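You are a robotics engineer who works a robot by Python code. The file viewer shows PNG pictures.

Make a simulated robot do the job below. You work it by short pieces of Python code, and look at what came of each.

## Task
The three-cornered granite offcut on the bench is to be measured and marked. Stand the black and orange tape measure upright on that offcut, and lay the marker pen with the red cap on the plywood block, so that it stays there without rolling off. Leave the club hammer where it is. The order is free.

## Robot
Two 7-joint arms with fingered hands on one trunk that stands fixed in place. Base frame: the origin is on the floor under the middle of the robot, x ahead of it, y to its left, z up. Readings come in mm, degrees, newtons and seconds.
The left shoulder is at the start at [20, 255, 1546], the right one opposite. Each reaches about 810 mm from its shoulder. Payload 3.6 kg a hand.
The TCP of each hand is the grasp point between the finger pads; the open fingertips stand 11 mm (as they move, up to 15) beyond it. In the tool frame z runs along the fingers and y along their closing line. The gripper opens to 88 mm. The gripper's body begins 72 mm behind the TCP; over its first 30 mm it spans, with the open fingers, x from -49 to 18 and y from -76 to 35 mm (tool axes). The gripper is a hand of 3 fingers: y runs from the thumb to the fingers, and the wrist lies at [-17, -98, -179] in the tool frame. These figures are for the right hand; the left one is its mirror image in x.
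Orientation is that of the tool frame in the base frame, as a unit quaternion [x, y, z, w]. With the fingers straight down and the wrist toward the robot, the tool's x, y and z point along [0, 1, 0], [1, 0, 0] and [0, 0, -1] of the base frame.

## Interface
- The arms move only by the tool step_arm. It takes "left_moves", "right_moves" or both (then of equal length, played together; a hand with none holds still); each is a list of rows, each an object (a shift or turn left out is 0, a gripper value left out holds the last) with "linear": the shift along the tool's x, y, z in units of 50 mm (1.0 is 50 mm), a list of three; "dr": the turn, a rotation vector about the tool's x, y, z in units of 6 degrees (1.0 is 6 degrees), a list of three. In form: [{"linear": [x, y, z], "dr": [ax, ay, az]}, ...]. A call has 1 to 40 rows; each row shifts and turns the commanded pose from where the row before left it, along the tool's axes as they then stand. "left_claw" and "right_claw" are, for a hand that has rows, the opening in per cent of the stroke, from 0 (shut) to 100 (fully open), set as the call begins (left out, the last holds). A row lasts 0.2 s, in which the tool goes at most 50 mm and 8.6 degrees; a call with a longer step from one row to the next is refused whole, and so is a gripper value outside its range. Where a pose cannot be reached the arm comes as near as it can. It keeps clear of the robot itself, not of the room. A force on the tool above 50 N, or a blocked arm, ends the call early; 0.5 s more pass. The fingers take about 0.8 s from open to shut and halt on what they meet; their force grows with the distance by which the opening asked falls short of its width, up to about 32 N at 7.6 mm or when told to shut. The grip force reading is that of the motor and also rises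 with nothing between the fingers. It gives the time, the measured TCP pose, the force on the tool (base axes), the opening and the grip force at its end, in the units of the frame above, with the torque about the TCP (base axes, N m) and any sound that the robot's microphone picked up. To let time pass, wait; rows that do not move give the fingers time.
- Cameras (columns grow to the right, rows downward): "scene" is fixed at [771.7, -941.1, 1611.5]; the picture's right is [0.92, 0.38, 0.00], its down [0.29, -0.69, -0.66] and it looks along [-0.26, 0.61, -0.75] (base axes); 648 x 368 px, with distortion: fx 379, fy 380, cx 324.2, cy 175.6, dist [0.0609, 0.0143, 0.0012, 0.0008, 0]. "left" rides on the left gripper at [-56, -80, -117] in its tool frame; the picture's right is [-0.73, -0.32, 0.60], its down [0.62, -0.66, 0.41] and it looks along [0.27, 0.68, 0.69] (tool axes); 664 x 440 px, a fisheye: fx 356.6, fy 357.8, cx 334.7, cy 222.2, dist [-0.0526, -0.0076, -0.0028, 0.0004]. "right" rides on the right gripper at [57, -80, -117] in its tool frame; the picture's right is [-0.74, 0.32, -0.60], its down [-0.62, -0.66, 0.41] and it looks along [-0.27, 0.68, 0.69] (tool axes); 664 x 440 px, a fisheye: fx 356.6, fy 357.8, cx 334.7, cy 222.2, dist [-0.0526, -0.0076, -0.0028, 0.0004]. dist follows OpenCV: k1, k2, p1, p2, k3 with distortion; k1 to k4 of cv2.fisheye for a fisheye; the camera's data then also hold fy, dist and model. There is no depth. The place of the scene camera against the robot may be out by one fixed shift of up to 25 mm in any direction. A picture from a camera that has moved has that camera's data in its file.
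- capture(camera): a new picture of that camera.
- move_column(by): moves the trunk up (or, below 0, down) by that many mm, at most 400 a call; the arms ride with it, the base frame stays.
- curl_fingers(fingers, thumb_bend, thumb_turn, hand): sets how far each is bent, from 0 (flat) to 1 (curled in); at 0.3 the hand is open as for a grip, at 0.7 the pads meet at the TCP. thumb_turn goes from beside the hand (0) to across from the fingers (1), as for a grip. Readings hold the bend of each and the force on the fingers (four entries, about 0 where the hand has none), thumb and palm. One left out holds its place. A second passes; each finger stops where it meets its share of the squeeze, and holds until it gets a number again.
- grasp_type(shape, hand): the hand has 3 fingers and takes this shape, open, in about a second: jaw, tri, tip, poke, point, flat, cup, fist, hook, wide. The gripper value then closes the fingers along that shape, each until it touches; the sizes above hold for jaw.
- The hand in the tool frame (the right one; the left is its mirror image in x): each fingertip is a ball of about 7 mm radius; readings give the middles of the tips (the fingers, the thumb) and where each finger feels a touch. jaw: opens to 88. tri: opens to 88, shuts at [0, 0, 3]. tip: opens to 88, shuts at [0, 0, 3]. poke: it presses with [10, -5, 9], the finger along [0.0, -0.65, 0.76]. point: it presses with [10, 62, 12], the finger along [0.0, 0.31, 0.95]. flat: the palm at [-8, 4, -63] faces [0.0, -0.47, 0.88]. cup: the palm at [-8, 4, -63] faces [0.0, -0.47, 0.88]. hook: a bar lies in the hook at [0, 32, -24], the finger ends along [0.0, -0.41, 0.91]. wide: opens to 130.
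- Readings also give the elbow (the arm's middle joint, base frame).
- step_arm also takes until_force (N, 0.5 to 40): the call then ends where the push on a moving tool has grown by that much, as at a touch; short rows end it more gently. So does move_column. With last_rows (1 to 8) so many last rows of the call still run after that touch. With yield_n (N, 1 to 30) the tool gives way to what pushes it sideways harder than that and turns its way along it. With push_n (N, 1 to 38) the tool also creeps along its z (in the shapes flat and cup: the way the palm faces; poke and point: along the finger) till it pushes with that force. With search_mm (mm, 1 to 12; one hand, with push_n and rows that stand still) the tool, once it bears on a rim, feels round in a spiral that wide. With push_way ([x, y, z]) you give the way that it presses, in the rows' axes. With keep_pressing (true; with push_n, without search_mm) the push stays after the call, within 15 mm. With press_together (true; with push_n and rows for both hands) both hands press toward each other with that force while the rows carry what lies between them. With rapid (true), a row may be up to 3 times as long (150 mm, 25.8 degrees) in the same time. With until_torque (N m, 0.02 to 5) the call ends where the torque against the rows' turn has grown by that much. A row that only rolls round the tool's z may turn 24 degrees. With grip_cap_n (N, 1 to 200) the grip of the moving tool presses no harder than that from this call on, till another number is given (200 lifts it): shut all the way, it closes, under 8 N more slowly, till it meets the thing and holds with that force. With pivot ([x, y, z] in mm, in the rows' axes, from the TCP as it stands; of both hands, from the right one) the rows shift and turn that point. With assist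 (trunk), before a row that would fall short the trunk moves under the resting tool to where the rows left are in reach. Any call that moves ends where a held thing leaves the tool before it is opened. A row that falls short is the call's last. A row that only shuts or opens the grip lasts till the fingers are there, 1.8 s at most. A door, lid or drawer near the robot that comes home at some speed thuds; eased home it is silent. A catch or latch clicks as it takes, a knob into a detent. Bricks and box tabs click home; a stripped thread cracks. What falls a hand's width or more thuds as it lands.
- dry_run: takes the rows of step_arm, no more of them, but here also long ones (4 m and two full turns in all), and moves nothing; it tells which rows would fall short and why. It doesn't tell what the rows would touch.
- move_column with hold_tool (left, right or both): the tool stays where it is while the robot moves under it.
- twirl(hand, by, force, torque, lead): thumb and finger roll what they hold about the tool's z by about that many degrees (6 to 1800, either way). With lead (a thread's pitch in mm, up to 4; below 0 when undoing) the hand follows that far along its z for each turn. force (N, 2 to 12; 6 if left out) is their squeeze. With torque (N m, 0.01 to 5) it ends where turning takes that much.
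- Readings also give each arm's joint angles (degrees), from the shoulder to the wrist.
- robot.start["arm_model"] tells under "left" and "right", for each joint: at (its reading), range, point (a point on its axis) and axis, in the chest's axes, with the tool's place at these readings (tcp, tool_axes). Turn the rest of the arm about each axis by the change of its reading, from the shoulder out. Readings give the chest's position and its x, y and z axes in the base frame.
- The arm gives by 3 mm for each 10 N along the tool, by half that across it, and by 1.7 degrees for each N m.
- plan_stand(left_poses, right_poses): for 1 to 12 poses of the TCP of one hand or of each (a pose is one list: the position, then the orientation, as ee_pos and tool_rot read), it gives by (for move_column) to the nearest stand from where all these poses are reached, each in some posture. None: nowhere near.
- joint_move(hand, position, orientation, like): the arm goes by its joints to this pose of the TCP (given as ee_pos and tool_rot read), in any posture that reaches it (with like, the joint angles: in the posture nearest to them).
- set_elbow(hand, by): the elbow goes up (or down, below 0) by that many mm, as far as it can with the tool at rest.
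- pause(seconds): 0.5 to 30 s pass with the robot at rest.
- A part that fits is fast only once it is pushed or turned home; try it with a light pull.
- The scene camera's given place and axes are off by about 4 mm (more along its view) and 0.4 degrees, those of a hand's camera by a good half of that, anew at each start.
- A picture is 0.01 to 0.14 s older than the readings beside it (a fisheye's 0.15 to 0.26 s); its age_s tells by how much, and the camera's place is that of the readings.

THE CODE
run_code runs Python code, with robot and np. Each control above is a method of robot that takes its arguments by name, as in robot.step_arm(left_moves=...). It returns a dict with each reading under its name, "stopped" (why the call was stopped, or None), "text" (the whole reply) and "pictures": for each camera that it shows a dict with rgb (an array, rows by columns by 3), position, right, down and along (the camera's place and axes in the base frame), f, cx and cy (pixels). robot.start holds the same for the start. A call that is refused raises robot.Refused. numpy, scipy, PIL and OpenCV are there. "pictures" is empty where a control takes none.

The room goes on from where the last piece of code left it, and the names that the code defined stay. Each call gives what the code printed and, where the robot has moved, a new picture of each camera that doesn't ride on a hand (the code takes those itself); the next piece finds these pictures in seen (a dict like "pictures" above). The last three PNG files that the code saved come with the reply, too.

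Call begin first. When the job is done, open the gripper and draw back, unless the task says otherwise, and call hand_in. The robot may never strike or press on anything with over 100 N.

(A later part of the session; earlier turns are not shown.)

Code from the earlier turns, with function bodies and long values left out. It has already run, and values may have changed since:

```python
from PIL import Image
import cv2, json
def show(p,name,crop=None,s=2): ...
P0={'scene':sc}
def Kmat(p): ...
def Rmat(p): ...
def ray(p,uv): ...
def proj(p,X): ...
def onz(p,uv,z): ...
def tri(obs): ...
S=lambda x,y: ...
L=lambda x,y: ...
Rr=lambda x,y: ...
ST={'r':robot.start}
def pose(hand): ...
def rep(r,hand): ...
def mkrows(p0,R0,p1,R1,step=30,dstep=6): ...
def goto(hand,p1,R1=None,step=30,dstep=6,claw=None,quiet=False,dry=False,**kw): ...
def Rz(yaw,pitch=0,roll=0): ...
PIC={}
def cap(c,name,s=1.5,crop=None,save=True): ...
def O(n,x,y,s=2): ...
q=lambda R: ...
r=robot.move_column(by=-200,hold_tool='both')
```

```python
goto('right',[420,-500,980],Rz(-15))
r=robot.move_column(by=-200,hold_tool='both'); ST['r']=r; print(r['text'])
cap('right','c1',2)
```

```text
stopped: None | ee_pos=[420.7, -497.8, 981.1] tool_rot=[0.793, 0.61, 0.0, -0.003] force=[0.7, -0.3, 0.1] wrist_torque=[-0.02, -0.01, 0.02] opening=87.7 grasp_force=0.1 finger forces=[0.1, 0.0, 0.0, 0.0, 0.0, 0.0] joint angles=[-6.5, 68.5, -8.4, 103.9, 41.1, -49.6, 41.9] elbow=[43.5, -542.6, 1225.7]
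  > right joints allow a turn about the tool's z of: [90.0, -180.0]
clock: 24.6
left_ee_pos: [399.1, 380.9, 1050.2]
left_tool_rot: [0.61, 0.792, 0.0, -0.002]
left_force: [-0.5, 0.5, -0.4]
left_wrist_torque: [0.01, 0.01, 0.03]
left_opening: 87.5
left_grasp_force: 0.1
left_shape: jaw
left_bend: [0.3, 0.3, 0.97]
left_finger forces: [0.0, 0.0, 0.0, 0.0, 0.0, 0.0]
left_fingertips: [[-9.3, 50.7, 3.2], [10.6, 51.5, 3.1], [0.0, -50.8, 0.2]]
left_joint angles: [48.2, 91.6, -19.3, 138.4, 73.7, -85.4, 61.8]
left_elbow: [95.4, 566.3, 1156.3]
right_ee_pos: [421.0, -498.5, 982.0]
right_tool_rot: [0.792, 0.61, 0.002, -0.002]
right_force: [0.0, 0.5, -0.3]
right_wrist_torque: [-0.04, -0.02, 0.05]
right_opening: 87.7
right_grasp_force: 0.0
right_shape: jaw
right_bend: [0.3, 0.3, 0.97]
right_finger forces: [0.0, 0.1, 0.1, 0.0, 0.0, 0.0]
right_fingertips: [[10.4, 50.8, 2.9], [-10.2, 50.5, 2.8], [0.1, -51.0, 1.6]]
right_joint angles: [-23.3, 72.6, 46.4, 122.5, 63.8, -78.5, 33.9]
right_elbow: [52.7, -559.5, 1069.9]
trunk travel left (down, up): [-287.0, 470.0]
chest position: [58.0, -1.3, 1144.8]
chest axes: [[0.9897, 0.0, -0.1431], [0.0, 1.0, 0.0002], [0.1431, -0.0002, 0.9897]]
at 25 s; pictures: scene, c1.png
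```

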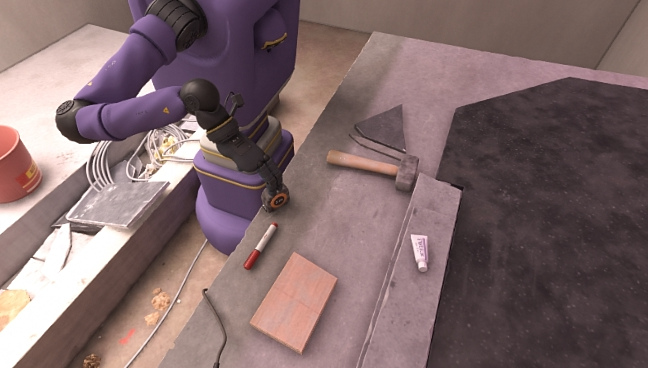

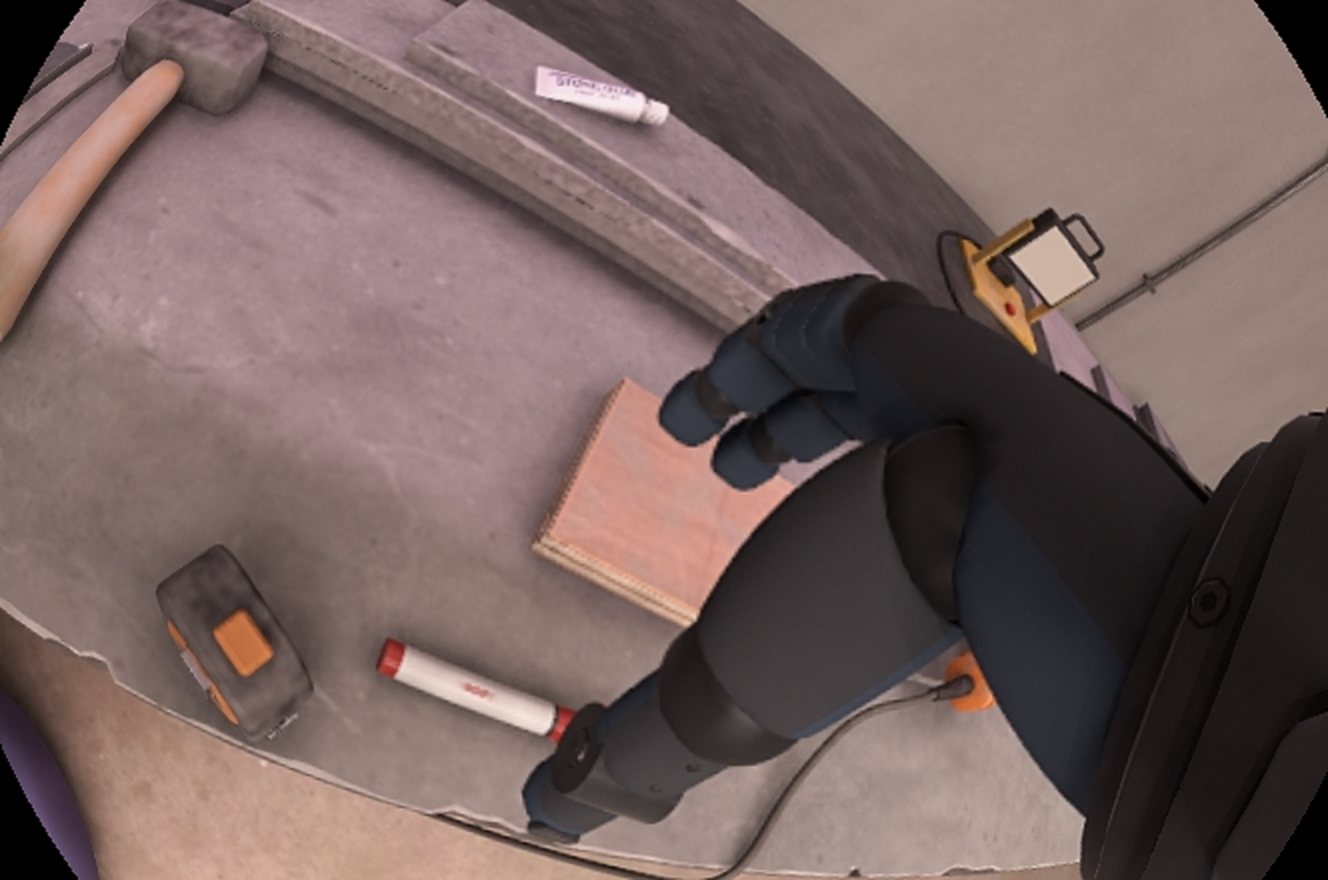

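```python
goto('right',[520,-720,950],Rz(-25)); cap('right','c2',2)
goto('right',[440,-640,900],Rz(-15)); cap('right','c3',2)
```

```text
stopped: None | ee_pos=[519.0, -719.7, 949.1] tool_rot=[0.844, 0.536, -0.001, 0.001] force=[-0.6, -0.1, -0.3] wrist_torque=[0.04, -0.05, 0.02] opening=87.7 grasp_force=0.1 finger forces=[0.0, 0.0, 0.0, 0.0, 0.0, 0.0] joint angles=[-46.1, 107.6, 31.0, 55.2, 112.9, -39.4, -0.2] elbow=[178.4, -545.9, 1187.1]
  > right joints allow a turn about the tool's z of: [80.0, -20.0]
stopped: None | ee_pos=[440.2, -641.4, 900.7] tool_rot=[0.794, 0.608, 0.0, -0.001] force=[0.0, 0.0, -0.4] wrist_torque=[0.0, 0.0, 0.0] opening=87.7 grasp_force=0.1 finger forces=[0.0, 0.0, 0.0, 0.0, 0.0, 0.1] joint angles=[-27.2, 75.2, 37.8, 90.5, 73.3, -54.8, 8.0] elbow=[57.0, -560.0, 1077.9]
  > right joints allow a turn about the tool's z of: [150.0, -40.0]
at 28 s; pictures: scene, c2.png, c3.png
```

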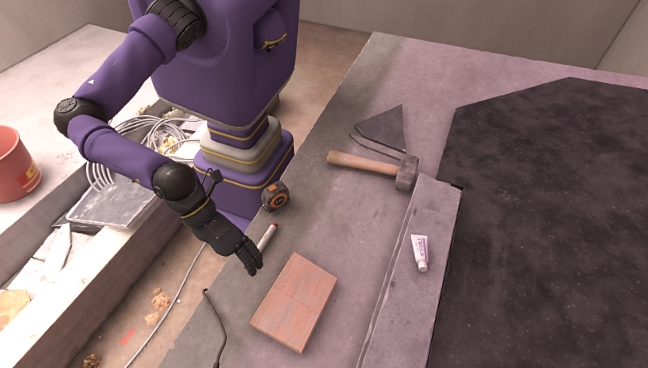

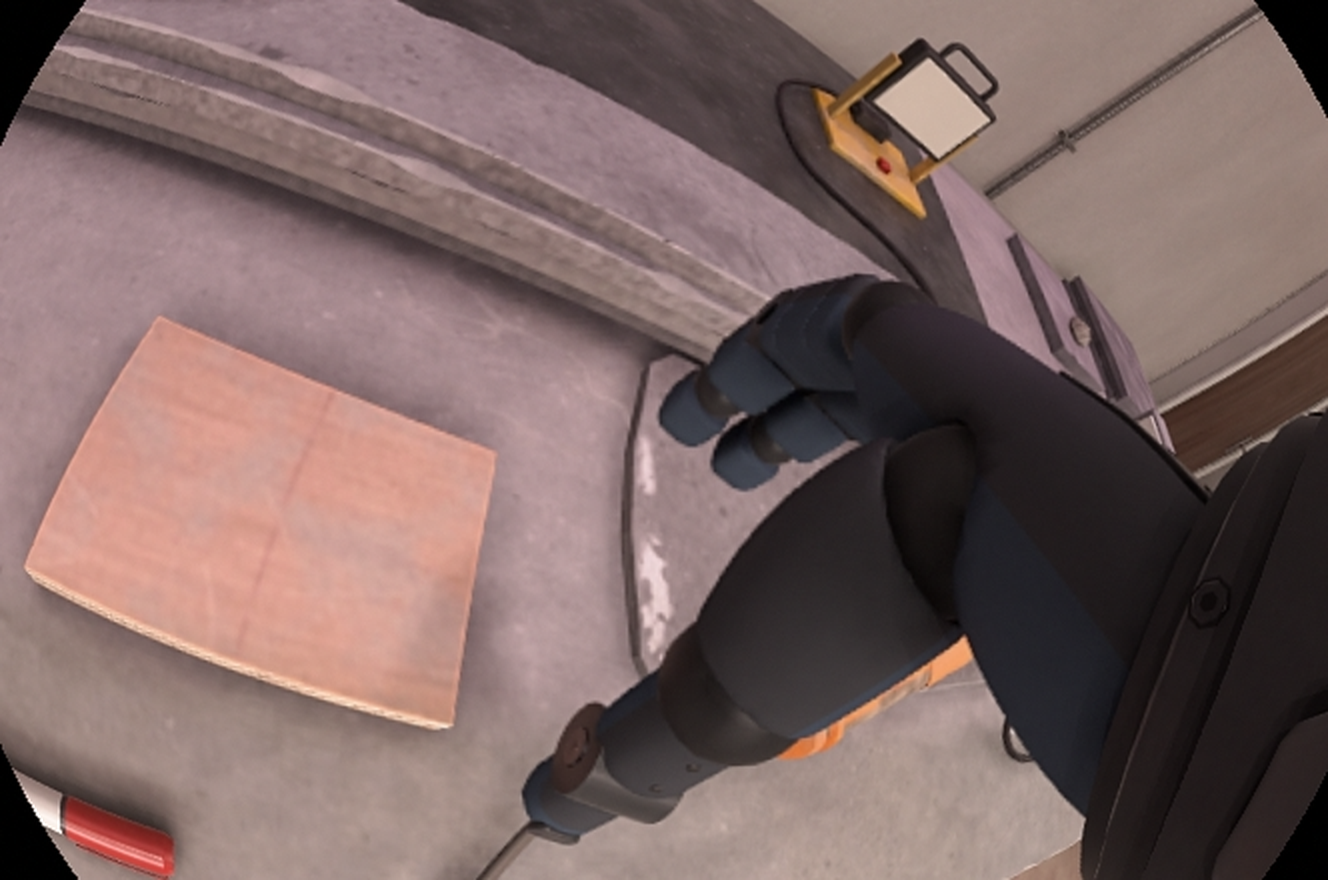

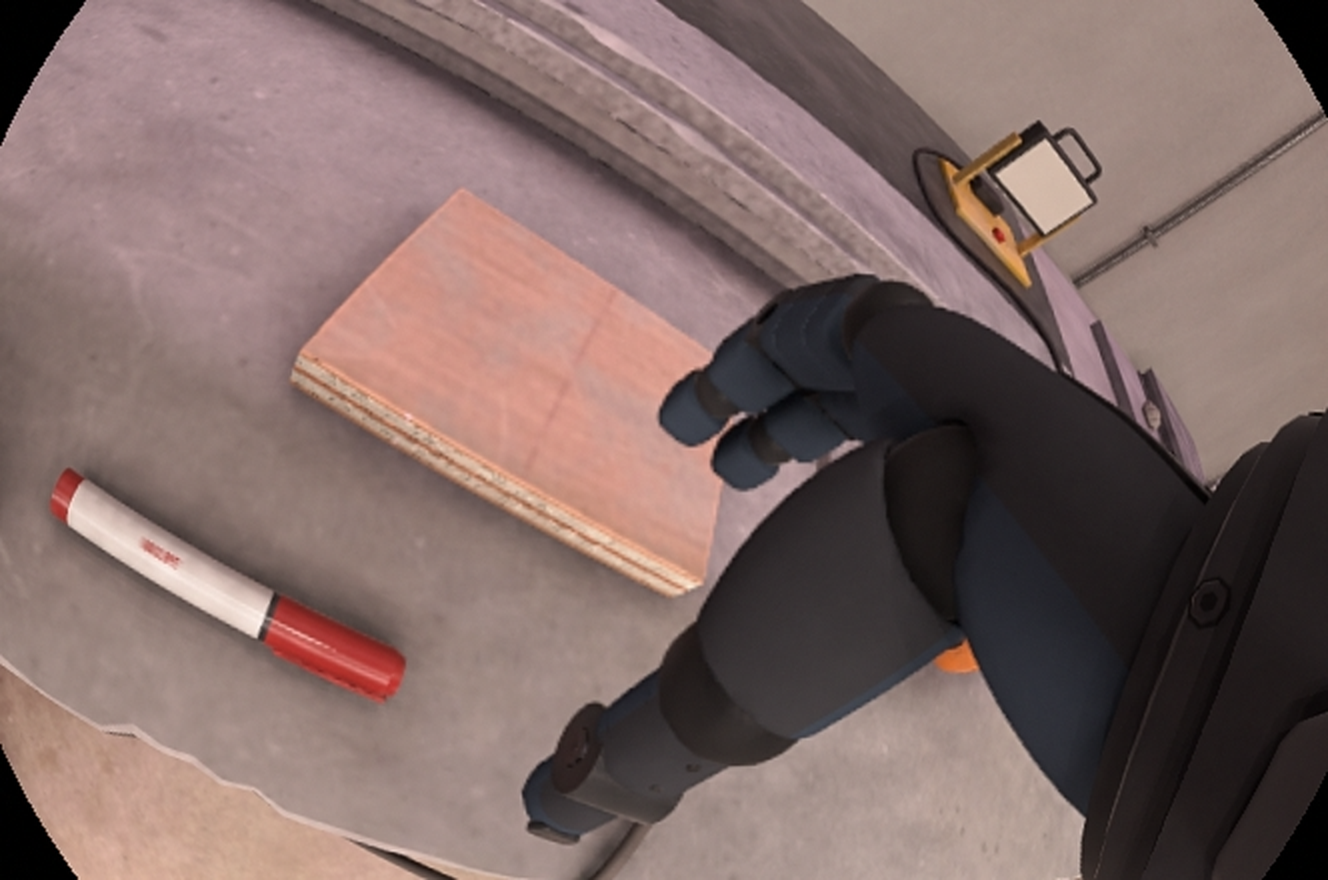

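```python
print('blk1 top',tri([O('a1',644,459),O('a2',467,420),O('c1',541,537),O('c2',26,566),O('c3',301,350)]))
print('blk1 bot',tri([O('a1',637,471),O('a2',459,434),O('c1',531,548),O('c3',291,381)]))
print('blk2 top',tri([O('a2',609,312),O('c1',626,378),O('c2',159,317),O('c3',461,188)]))
print('blk4 top',tri([O('c2',454,724),O('c3',703,583)]))
print('blk3 top',onz(*O('c2',496,454),796))
print('blk4 top',onz(*O('c2',454,724),796))
print('pen red ring',tri([O('a1',497,517),O('a2',277,480),O('c1',399,661),O('c3',75,500)]))
print('pen ring',tri([O('a1',624,617),O('a2',415,598),O('c1',555,723),O('c3',269,617)]))
print('pen cap end',tri([O('a2',497,664),O('c2',172,858),O('c3',397,680)]))
print('button',tri([O('a1',380,408),O('a2',122,351),O('c1',243,642),Rr(472,453)]))
show(PIC['c3'],'z1.png',(110,270,230,370),8)
show(PIC['c2'],'z2.png',(0,370,110,440),8)
```

```text
blk1 top (array([ 519.2, -543.6,  793.9]), [1.8, 0.8, 1.3, 0.4, 1.7])
blk1 bot (array([ 515.6, -544.9,  783.8]), [0.4, 0.4, 1.2, 1.7])
blk2 top (array([ 636.5, -569.3,  802.2]), [0.7, 1.3, 0.4, 1.9])
blk4 top (array([ 504.2, -730.9,  795.7]), [0.2, 0.2])
blk3 top [ 628.75837231 -740.83338715  796.        ]
blk4 top [ 504.04742028 -731.00553864  796.        ]
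pen red ring (array([ 432. , -491.6,  790.6]), [0.9, 0.8, 1.2, 0.9])
pen ring (array([ 427.4, -570.1,  796. ]), [1.3, 0.2, 1.6, 0.5])
pen cap end (array([ 427.4, -618.2,  786.5]), [1.1, 0.4, 1.3])
button (array([ 403. , -421.1,  846. ]), [1.0, 0.5, 1.5, 0.9])
at 28 s; pictures: z1.png, z2.png
```

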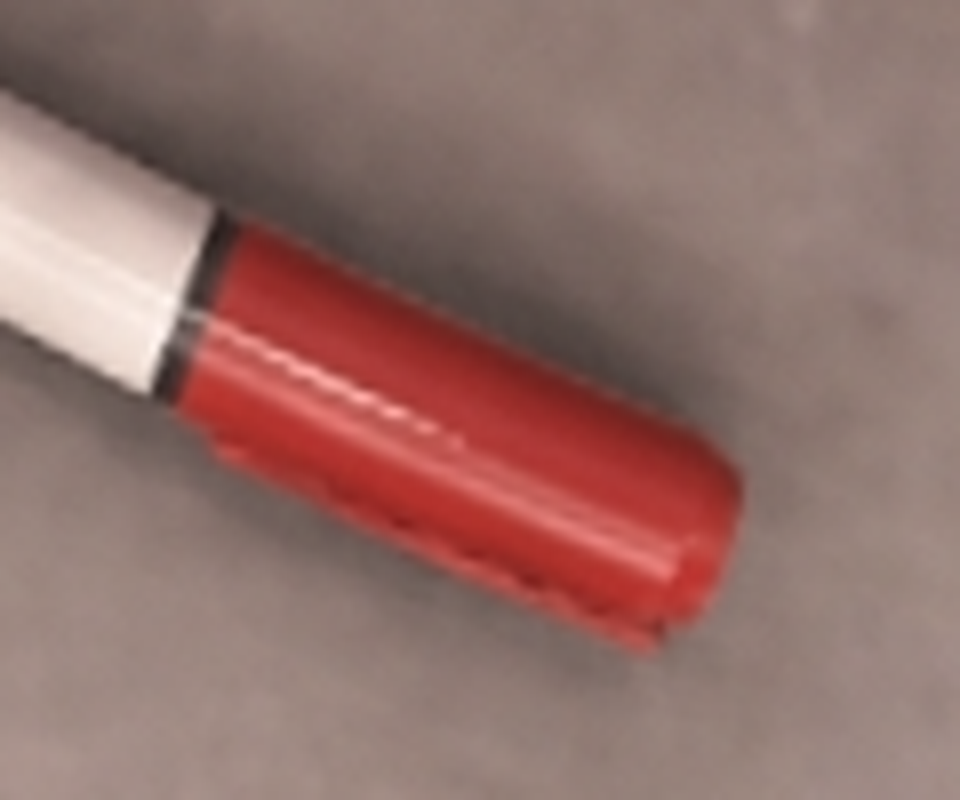

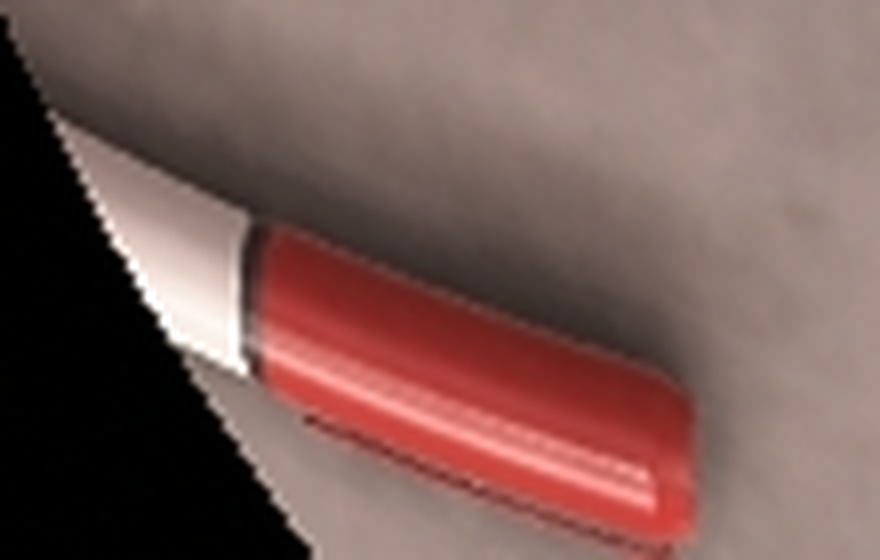

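```python
goto('right',[440,-560,950],Rz(-30),quiet=True)
goto('right',[400,-500,930],Rz(-30)); cap('right','d1',2,save=False)
goto('right',[370,-420,930],Rz(-30)); cap('right','d2',2,save=False)
def ortho(p,z,x0,x1,y0,y1,s=4):
    # picture: up = +x, left = +y
    xs=x1-(np.arange(int((x1-x0)*s))+.5)/s; ys=y1-(np.arange(int((y1-y0)*s))+.5)/s
    X,Y=np.meshgrid(xs,ys,indexing='ij')
    uv=proj(p,np.stack([X.ravel(),Y.ravel(),np.full(X.size,z)],1)).reshape(X.shape+(2,)).astype(np.float32)
    im=cv2.remap(np.ascontiguousarray(p['rgb']),uv[...,0],uv[...,1],cv2.INTER_CUBIC)
    for x in range(int(np.ceil(x0/20)*20),int(x1),20):
        r_=int((x1-x)*s); cv2.line(im,(0,r_),(8,r_),(0,255,0),1); cv2.putText(im,str(x),(10,r_+4),0,.4,(0,255,0),1)
        for y in range(int(np.ceil(y0/20)*20),int(y1),20): cv2.circle(im,(int((y1-y)*s),r_),1,(0,255,0),-1)
    for y in range(int(np.ceil(y0/20)*20),int(y1),20):
        c_=int((y1-y)*s); cv2.putText(im,str(y),(c_-18,12),0,.4,(0,255,0),1)
    return im
show(PIC['d1'],'d1.png',None,2); show(PIC['d2'],'d2.png',None,2)
ims=[ortho(PIC[n],843,350,470,-475,-355,4) for n in ('a1','a2','c1','d1','d2')]+[ortho(P0['right'],843,350,470,-475,-355,4)]
Image.fromarray(np.vstack([np.hstack(ims[:3]),np.hstack(ims[3:])])).save('o.png')
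```

```text
stopped: None | ee_pos=[398.3, -500.9, 930.2] tool_rot=[0.867, 0.498, -0.002, 0.002] force=[0.4, -0.4, -0.6] wrist_torque=[-0.03, -0.01, 0.01] opening=87.7 grasp_force=0.1 finger forces=[0.0, 0.0, 0.0, 0.0, 0.0, 0.1] joint angles=[-30.4, 68.9, 42.8, 128.9, 48.4, -79.6, 53.5] elbow=[33.9, -551.8, 1057.9]
  > right joints allow a turn about the tool's z of: [150.0, -220.0]
stopped: None | ee_pos=[370.9, -418.1, 928.4] tool_rot=[0.867, 0.498, 0.002, -0.001] force=[0.2, 0.3, 0.4] wrist_torque=[0.03, -0.02, -0.03] opening=87.7 grasp_force=0.2 finger forces=[0.1, 0.1, 0.1, 0.0, 0.0, 0.0] joint angles=[-28.7, 73.0, 33.9, 143.8, 43.5, -86.8, 71.8] elbow=[46.6, -555.7, 1070.5]
  > right joints allow a turn about the tool's z of: [80.0, -240.0]
at 32 s; pictures: scene, d1.png, d2.png, o.png
```

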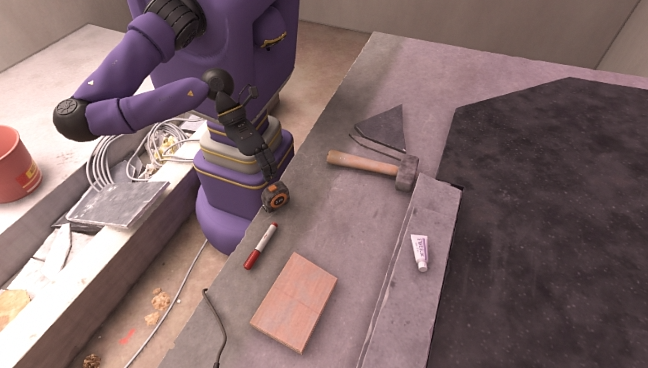

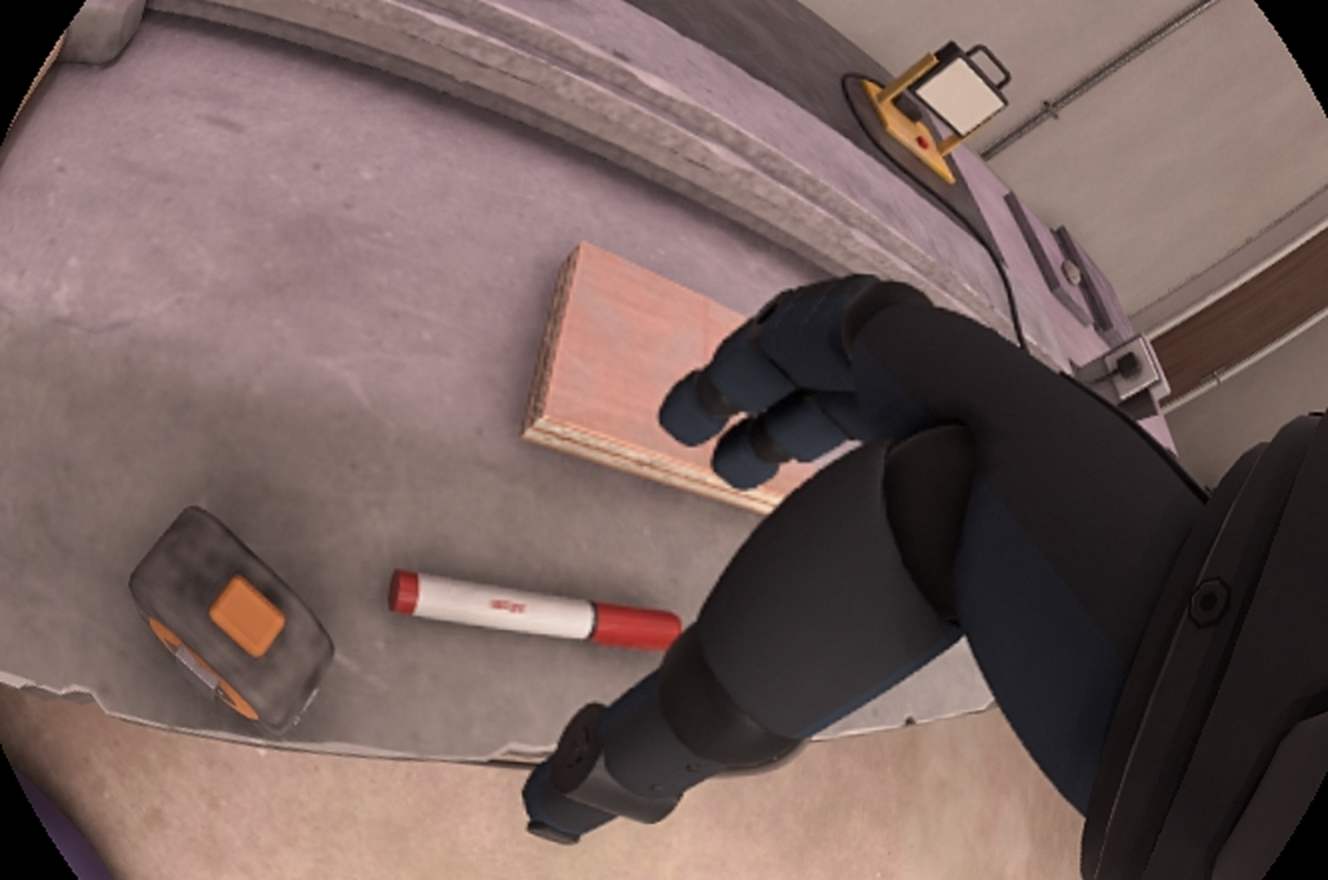

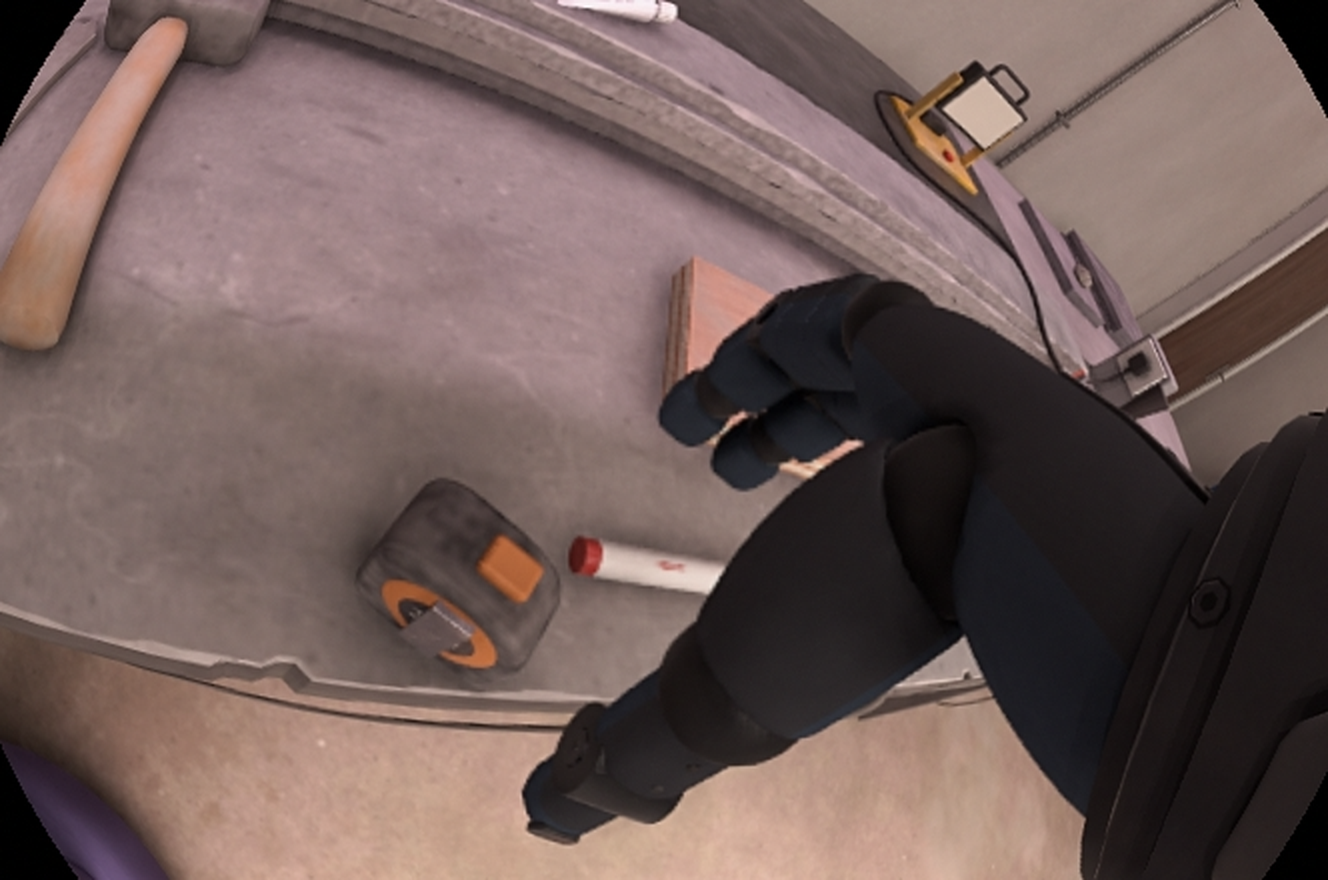

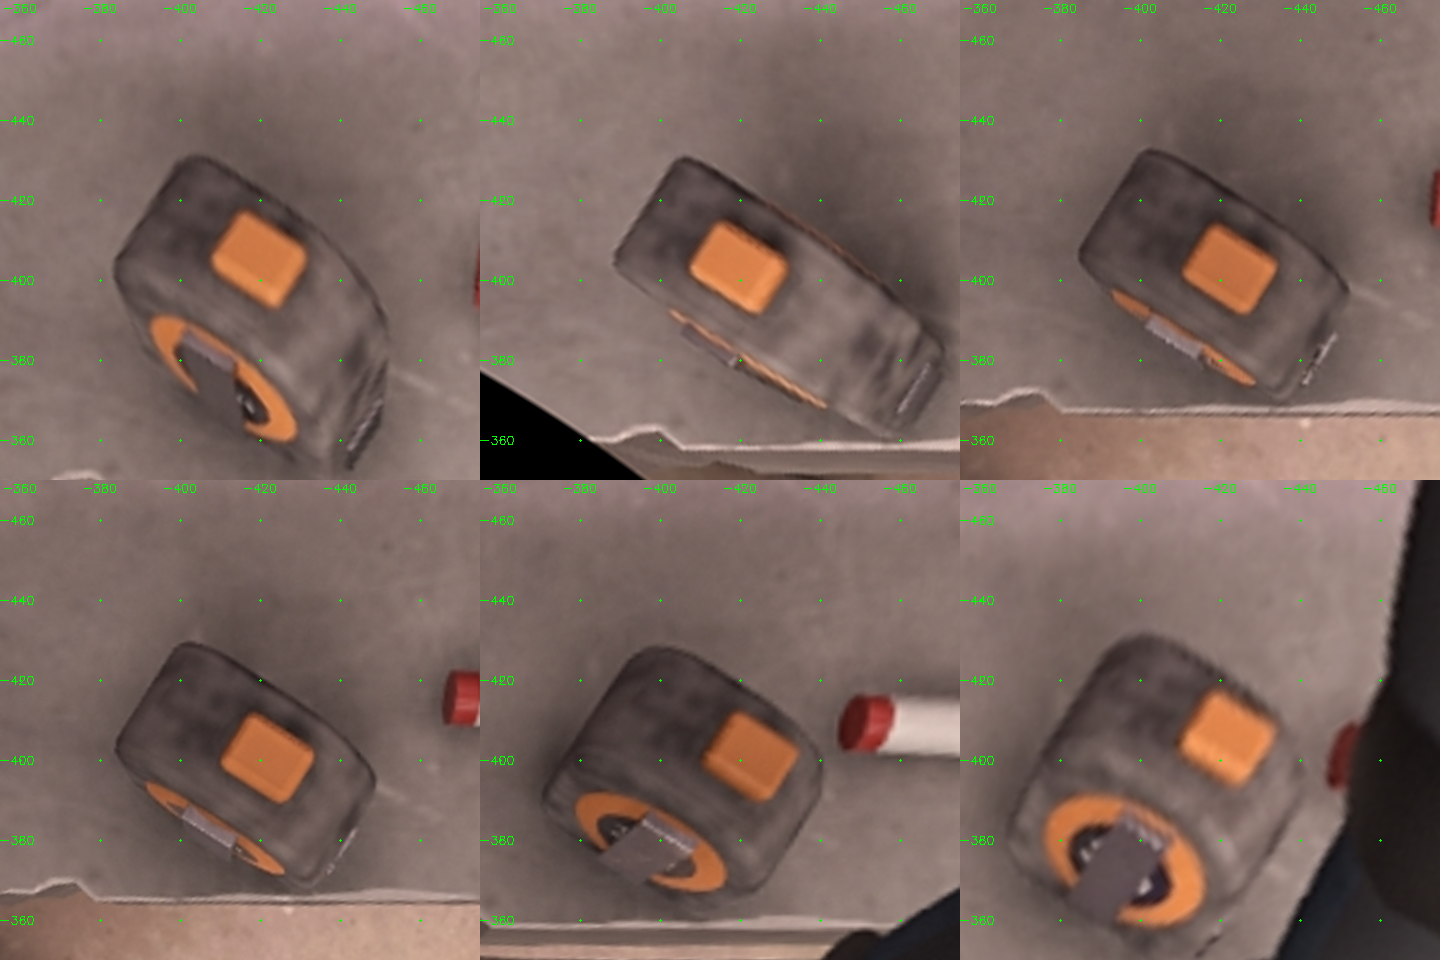

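```python
ring=tri([O('a1',318,448),O('d2',439,623),O('d1',203,668),O('c1',203,672),Rr(424,468),L(937,160)]); print('ring',ring)
print('clip top',tri([O('a1',322,432),O('d2',455,620),O('d1',199,665),O('c1',196,668)]))
print('scene ring',onz(*S(315,523),812))
print('blk1',tri([O('a1',644,459),O('c2',26,566),O('c3',301,350),O('d1',544,417)]),'bot',tri([O('a1',637,471),O('c3',291,381),O('d1',522,437)]))
print('blk2',tri([O('c2',159,317),O('c3',461,188),O('d1',583,241),O('d2',694,257)]))
goto('right',[406,-411,895],Rz(-35)); cap('right','e1',2)
```

```text
ring (array([ 390. , -408.2,  810.4]), [1.1, 2.2, 2.7, 1.9, 1.6, 3.3])
clip top (array([ 386.2, -407.7,  831.4]), [1.0, 1.7, 0.7, 1.5])
scene ring [ 420.04063151 -414.63489283  812.        ]
blk1 (array([ 517.9, -544.1,  796.8]), [3.3, 0.6, 1.3, 2.9]) bot (array([ 514.6, -544.3,  783.2]), [1.6, 0.6, 1.4])
blk2 (array([ 636.5, -569.3,  799.6]), [1.2, 0.9, 1.1, 1.9])
stopped: None | ee_pos=[406.5, -409.9, 894.7] tool_rot=[0.886, 0.464, 0.0, -0.001] force=[0.5, 0.0, -0.7] wrist_torque=[0.0, -0.04, 0.01] opening=87.7 grasp_force=0.1 finger forces=[0.0, 0.0, 0.0, 0.0, 0.1, 0.0] joint angles=[-32.6, 93.7, 23.2, 137.2, 40.7, -76.0, 94.8] elbow=[113.3, -566.1, 1149.0]
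  > right joints allow a turn about the tool's z of: [80.0, -250.0]
at 33 s; pictures: scene, e1.png
```

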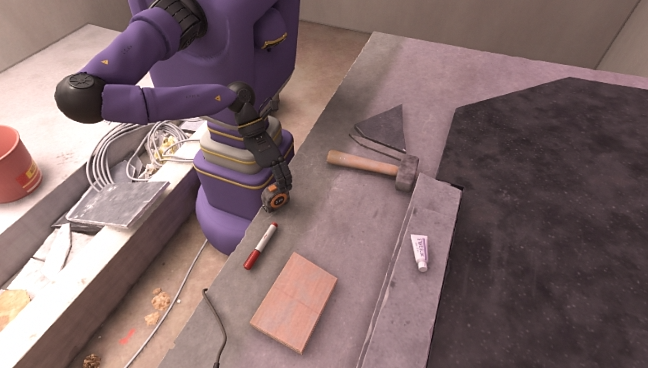

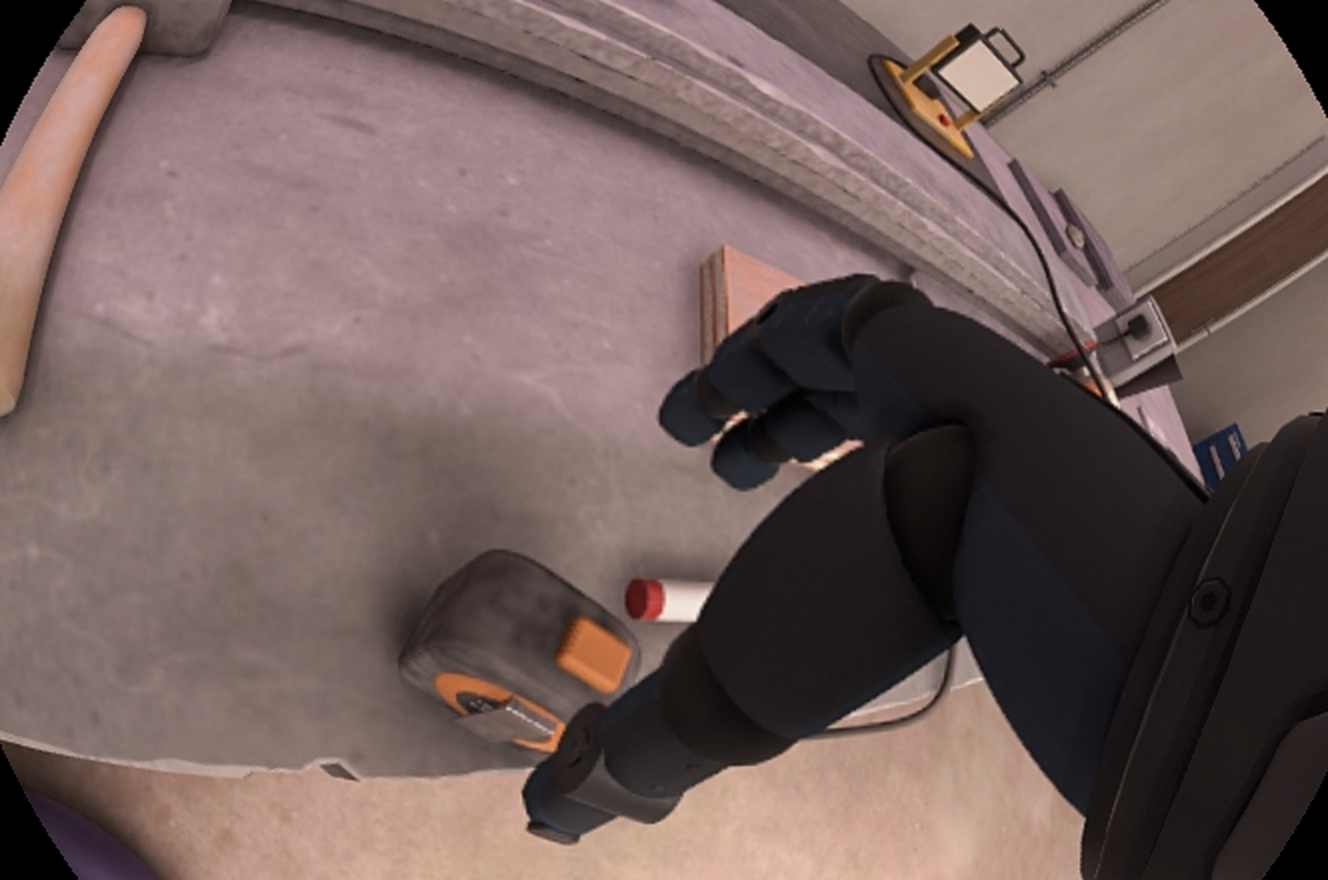

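```python
goto('right',[402.5,-417.5,875],Rz(-35),quiet=True)
goto('right',[402.5,-417.5,819],Rz(-35),step=10,until_force=5)
p=cap('right','e2',2)
show(robot.capture(camera='scene')['pictures']['scene'],'s.png',(220,130,330,240),7)
```

```text
stopped: None | ee_pos=[405.6, -415.3, 818.5] tool_rot=[0.887, 0.461, 0.002, 0.0] force=[-0.1, 0.3, -0.4] wrist_torque=[0.01, -0.03, 0.01] opening=87.7 grasp_force=0.0 finger forces=[0.0, 0.0, 0.0, 0.1, 0.0, 0.0] joint angles=[-49.3, 104.4, 19.7, 130.8, 27.0, -64.7, 113.3] elbow=[164.7, -555.5, 1168.0]
  > right joints allow a turn about the tool's z of: [80.0, -20.0]
at 37 s; pictures: scene, e2.png, s.png
```

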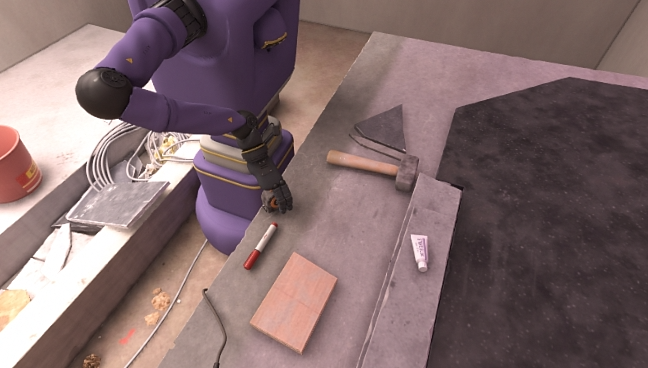

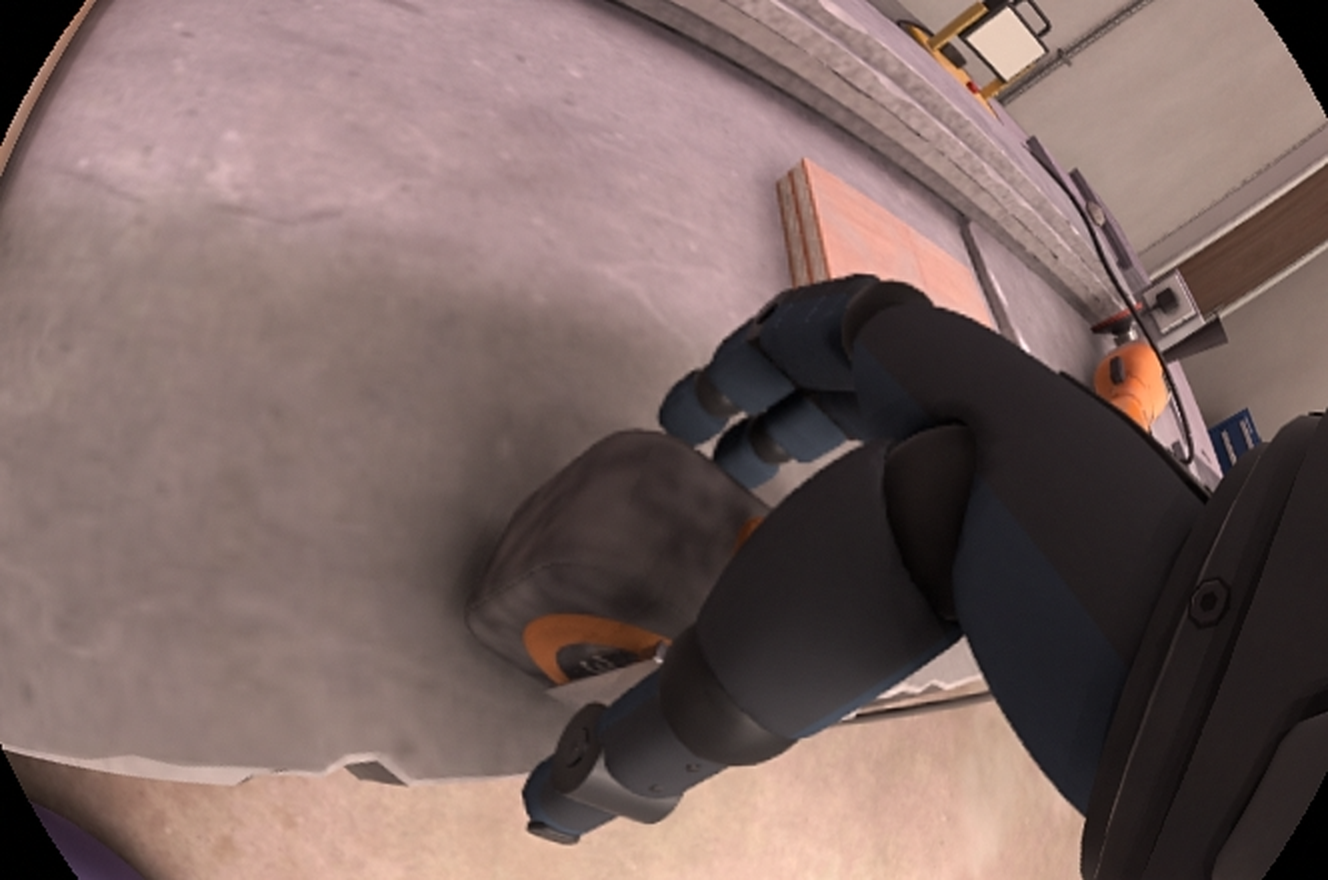

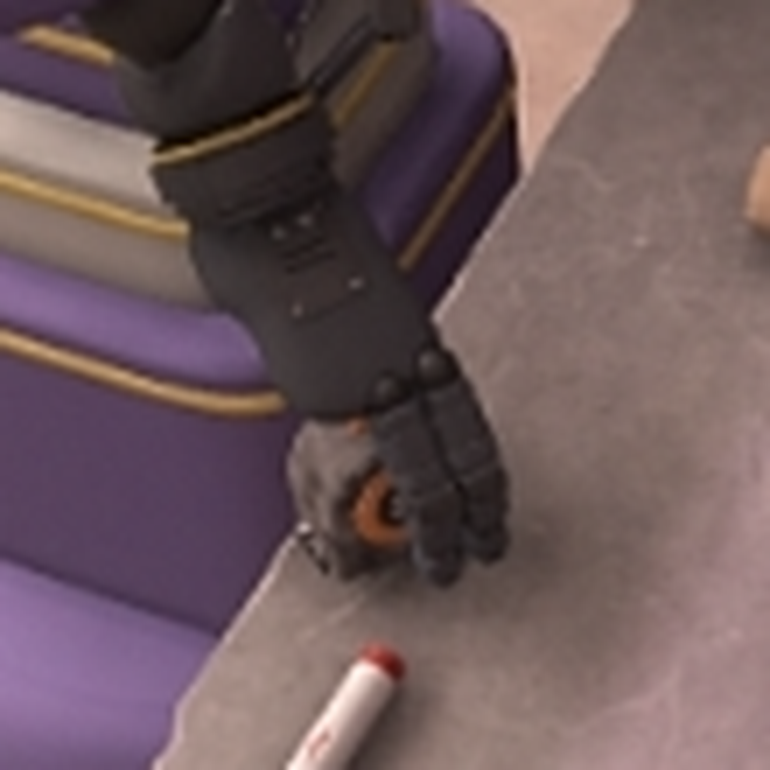

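```python
cb=tri([O('e2',546,690),O('e1',454,718),O('d2',401,631)]); print('clip bottom corner',cb)
ct=tri([O('e2',660,658),O('e1',505,706),O('d2',436,609)]); print('clip top corner',ct)
p_,R_=pose('right'); print(R_.inv().apply(cb[0]-p_),R_.inv().apply(ct[0]-p_))
goto('right',[402.5,-417.5,819],Rz(-35),step=10)
```

```text
clip bottom corner (array([ 387.2, -399.8,  791.9]), [0.6, 0.3, 0.5])
clip top corner (array([ 386.5, -399.3,  835.4]), [0.3, 0.5, 0.3])
[  2.01707465 -24.01468837  26.56305992] [  2.17846279 -24.7946208  -16.93815454]
stopped: None | ee_pos=[401.1, -417.9, 818.4] tool_rot=[0.887, 0.462, -0.002, 0.001] force=[0.5, -0.1, -0.1] wrist_torque=[0.01, 0.02, 0.01] opening=87.7 grasp_force=0.0 finger forces=[0.0, 0.0, 0.1, 0.0, 0.0, 0.1] joint angles=[-48.2, 103.1, 18.9, 131.4, 26.8, -65.2, 111.9] elbow=[155.0, -556.5, 1166.5]
  > right joints allow a turn about the tool's z of: [80.0, -10.0]
at 37 s; pictures: scene
```

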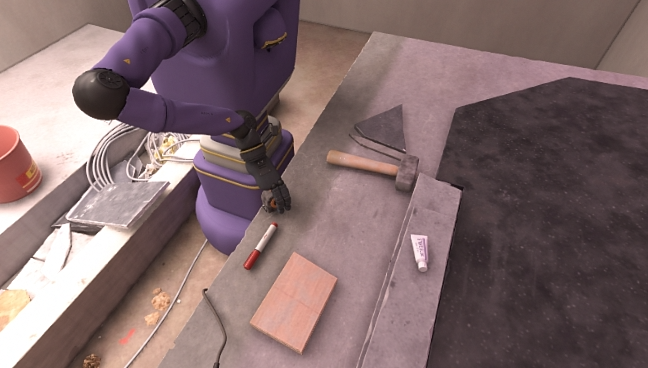

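```python
Z={'linear':[0,0,0],'dr':[0,0,0]}
def grip(c,n=2,hand='right',**kw):
    r=robot.step_arm(**{hand+'_moves':[Z]*n,hand+'_claw':c},**kw); ST['r']=r; rep(r,hand); print('  tips',r[hand+'_fingertips'],{k:v for k,v in r.items() if 'touch' in k}); return r
grip(62)
grip(0,5,grip_cap_n=18)
p=cap('right','e3',2)
```

```text
stopped: None | ee_pos=[401.0, -417.8, 818.4] tool_rot=[0.887, 0.462, -0.002, 0.001] force=[-0.8, 0.0, -0.4] wrist_torque=[-0.01, -0.01, 0.03] opening=55.3 grasp_force=0.0 finger forces=[0.0, 0.0, 0.0, 0.1, 0.0, 0.0] joint angles=[-48.3, 103.1, 18.9, 131.4, 26.8, -65.2, 111.9] elbow=[155.0, -556.5, 1166.5]
  > right joints allow a turn about the tool's z of: [80.0, -10.0]
  tips [[9.8, 34.5, 4.0], [-9.7, 33.6, 4.2], [-0.2, -34.5, 3.3]] {}
stopped: None | ee_pos=[401.0, -418.9, 819.3] tool_rot=[0.886, 0.463, -0.002, 0.002] force=[-0.1, 0.2, -0.3] wrist_torque=[-0.01, -0.01, -0.03] opening=32.6 grasp_force=17.9 finger forces=[7.0, 9.6, 0.0, 0.0, 16.9, 0.0] joint angles=[-48.1, 102.9, 18.8, 131.3, 26.7, -65.1, 111.6] elbow=[156.6, -556.1, 1164.7]
  > right joints allow a turn about the tool's z of: [80.0, -10.0]
  tips [[10.6, 21.9, 3.1], [-10.3, 22.1, 2.7], [0.5, -28.2, 2.5]] {'right_touch': [[8.8, 17.4, 2.5], [-9.8, 16.9, 3.1], [1.4, -23.5, 2.3]]}
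at 41 s; pictures: scene, e3.png
```

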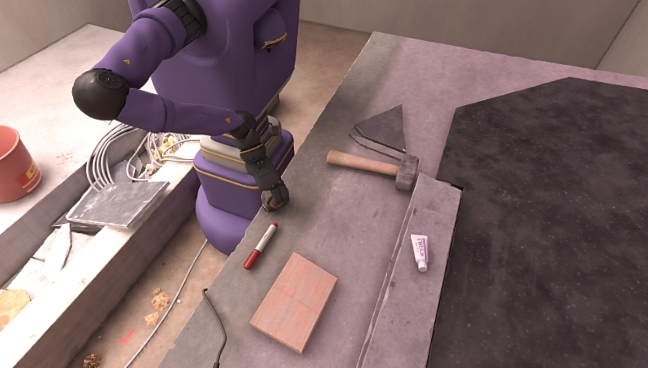

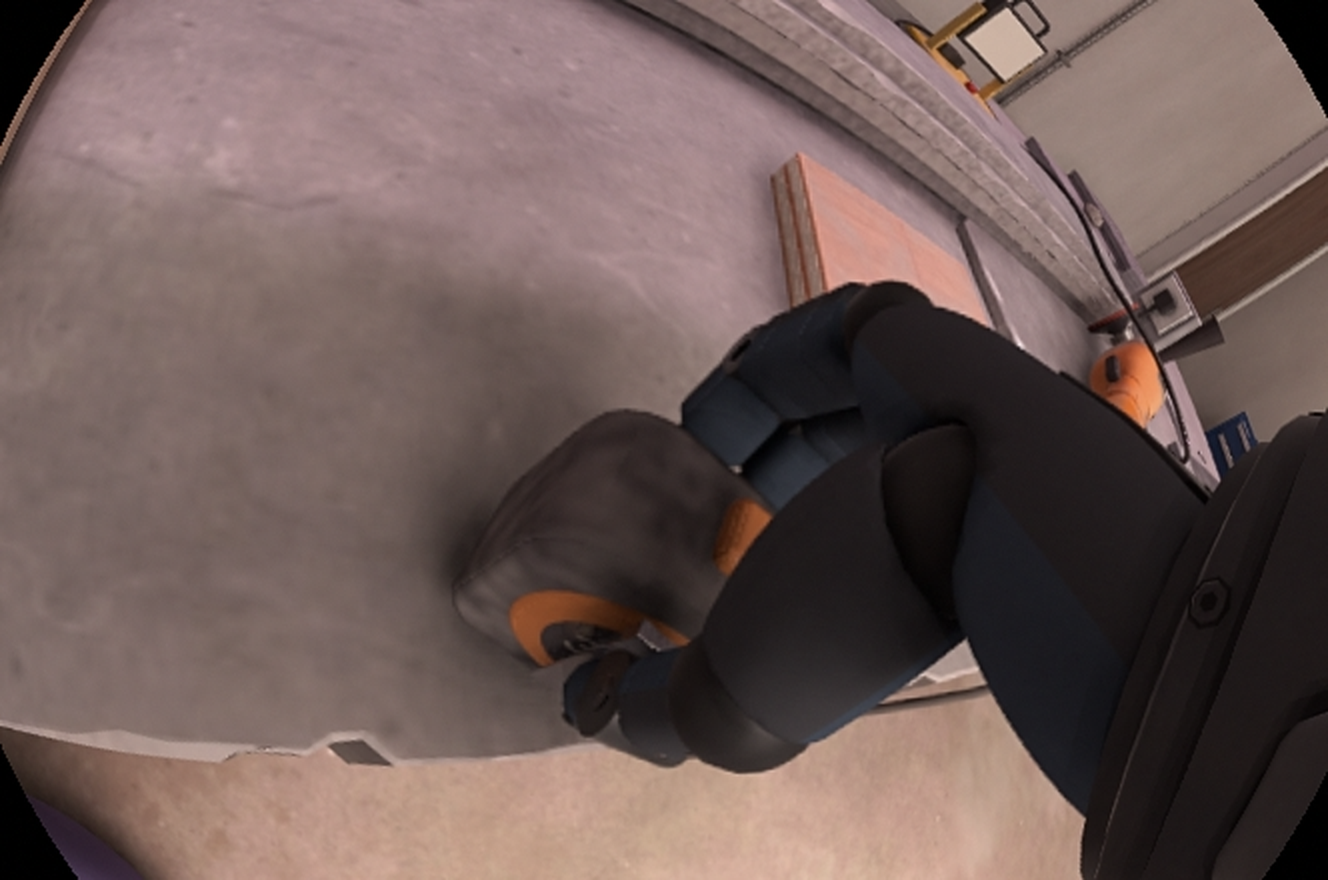

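```python
G_tape=pose('right'); 
goto('right',[405,-419,850],Rz(-35),step=8)
goto('right',[440,-419,930],Rz(-35),step=20)
r=robot.pause(seconds=1); ST['r']=r; rep(r,'right'); print(r.get('right_touch'))
p=cap('right','e4',2)
goto('right',[588,-22,930],Rz(20),step=25,dry=True)
```

```text
stopped: None | ee_pos=[404.2, -419.0, 851.1] tool_rot=[0.887, 0.462, -0.003, 0.001] force=[-0.5, -0.8, -3.1] wrist_torque=[0.01, -0.02, -0.04] opening=32.3 grasp_force=17.9 finger forces=[7.1, 9.6, 0.0, 0.0, 16.9, 0.0] joint angles=[-39.3, 98.4, 18.4, 133.6, 32.9, -68.8, 103.2] elbow=[132.0, -559.0, 1160.4]
  > right joints allow a turn about the tool's z of: [80.0, -240.0]
stopped: None | ee_pos=[441.2, -418.5, 930.0] tool_rot=[0.886, 0.463, 0.001, 0.001] force=[0.6, -0.2, -2.3] wrist_torque=[-0.01, 0.0, 0.03] opening=32.3 grasp_force=17.6 finger forces=[7.3, 9.5, 0.0, 0.0, 16.7, 0.1] joint angles=[-27.4, 100.8, 23.8, 131.1, 50.0, -72.9, 92.6] elbow=[138.7, -554.9, 1187.6]
  > right joints allow a turn about the tool's z of: [110.0, -240.0]
stopped: None | ee_pos=[441.1, -418.6, 929.9] tool_rot=[0.886, 0.463, 0.001, -0.001] force=[-0.4, 0.1, -2.2] wrist_torque=[-0.02, -0.01, -0.02] opening=31.9 grasp_force=18.2 finger forces=[6.4, 10.7, 0.0, 0.1, 17.0, 0.1] joint angles=[-27.4, 100.8, 23.8, 131.1, 50.0, -72.9, 92.6] elbow=[134.9, -558.8, 1183.0]
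[[8.8, 17.4, 3.2], [-10.2, 17.3, 3.8], [0.0, -22.7, 1.7]]
right hand would fall short: row 13, 14, 15, 16, 17 (row 13: joint 1, 2 at its end (1 is at the shoulder); short by 12.0 mm and 1.0 degrees; another posture of the arm reaches the last pose; with assist the robot looks for a place from which the rows are in reach)
right fingertips at the last pose, as now bent (base frame): [[607.0, -6.0, 928.0], [614.0, -25.0, 928.0], [564.0, -32.0, 929.0]]
at 45 s; pictures: scene, e4.png
```

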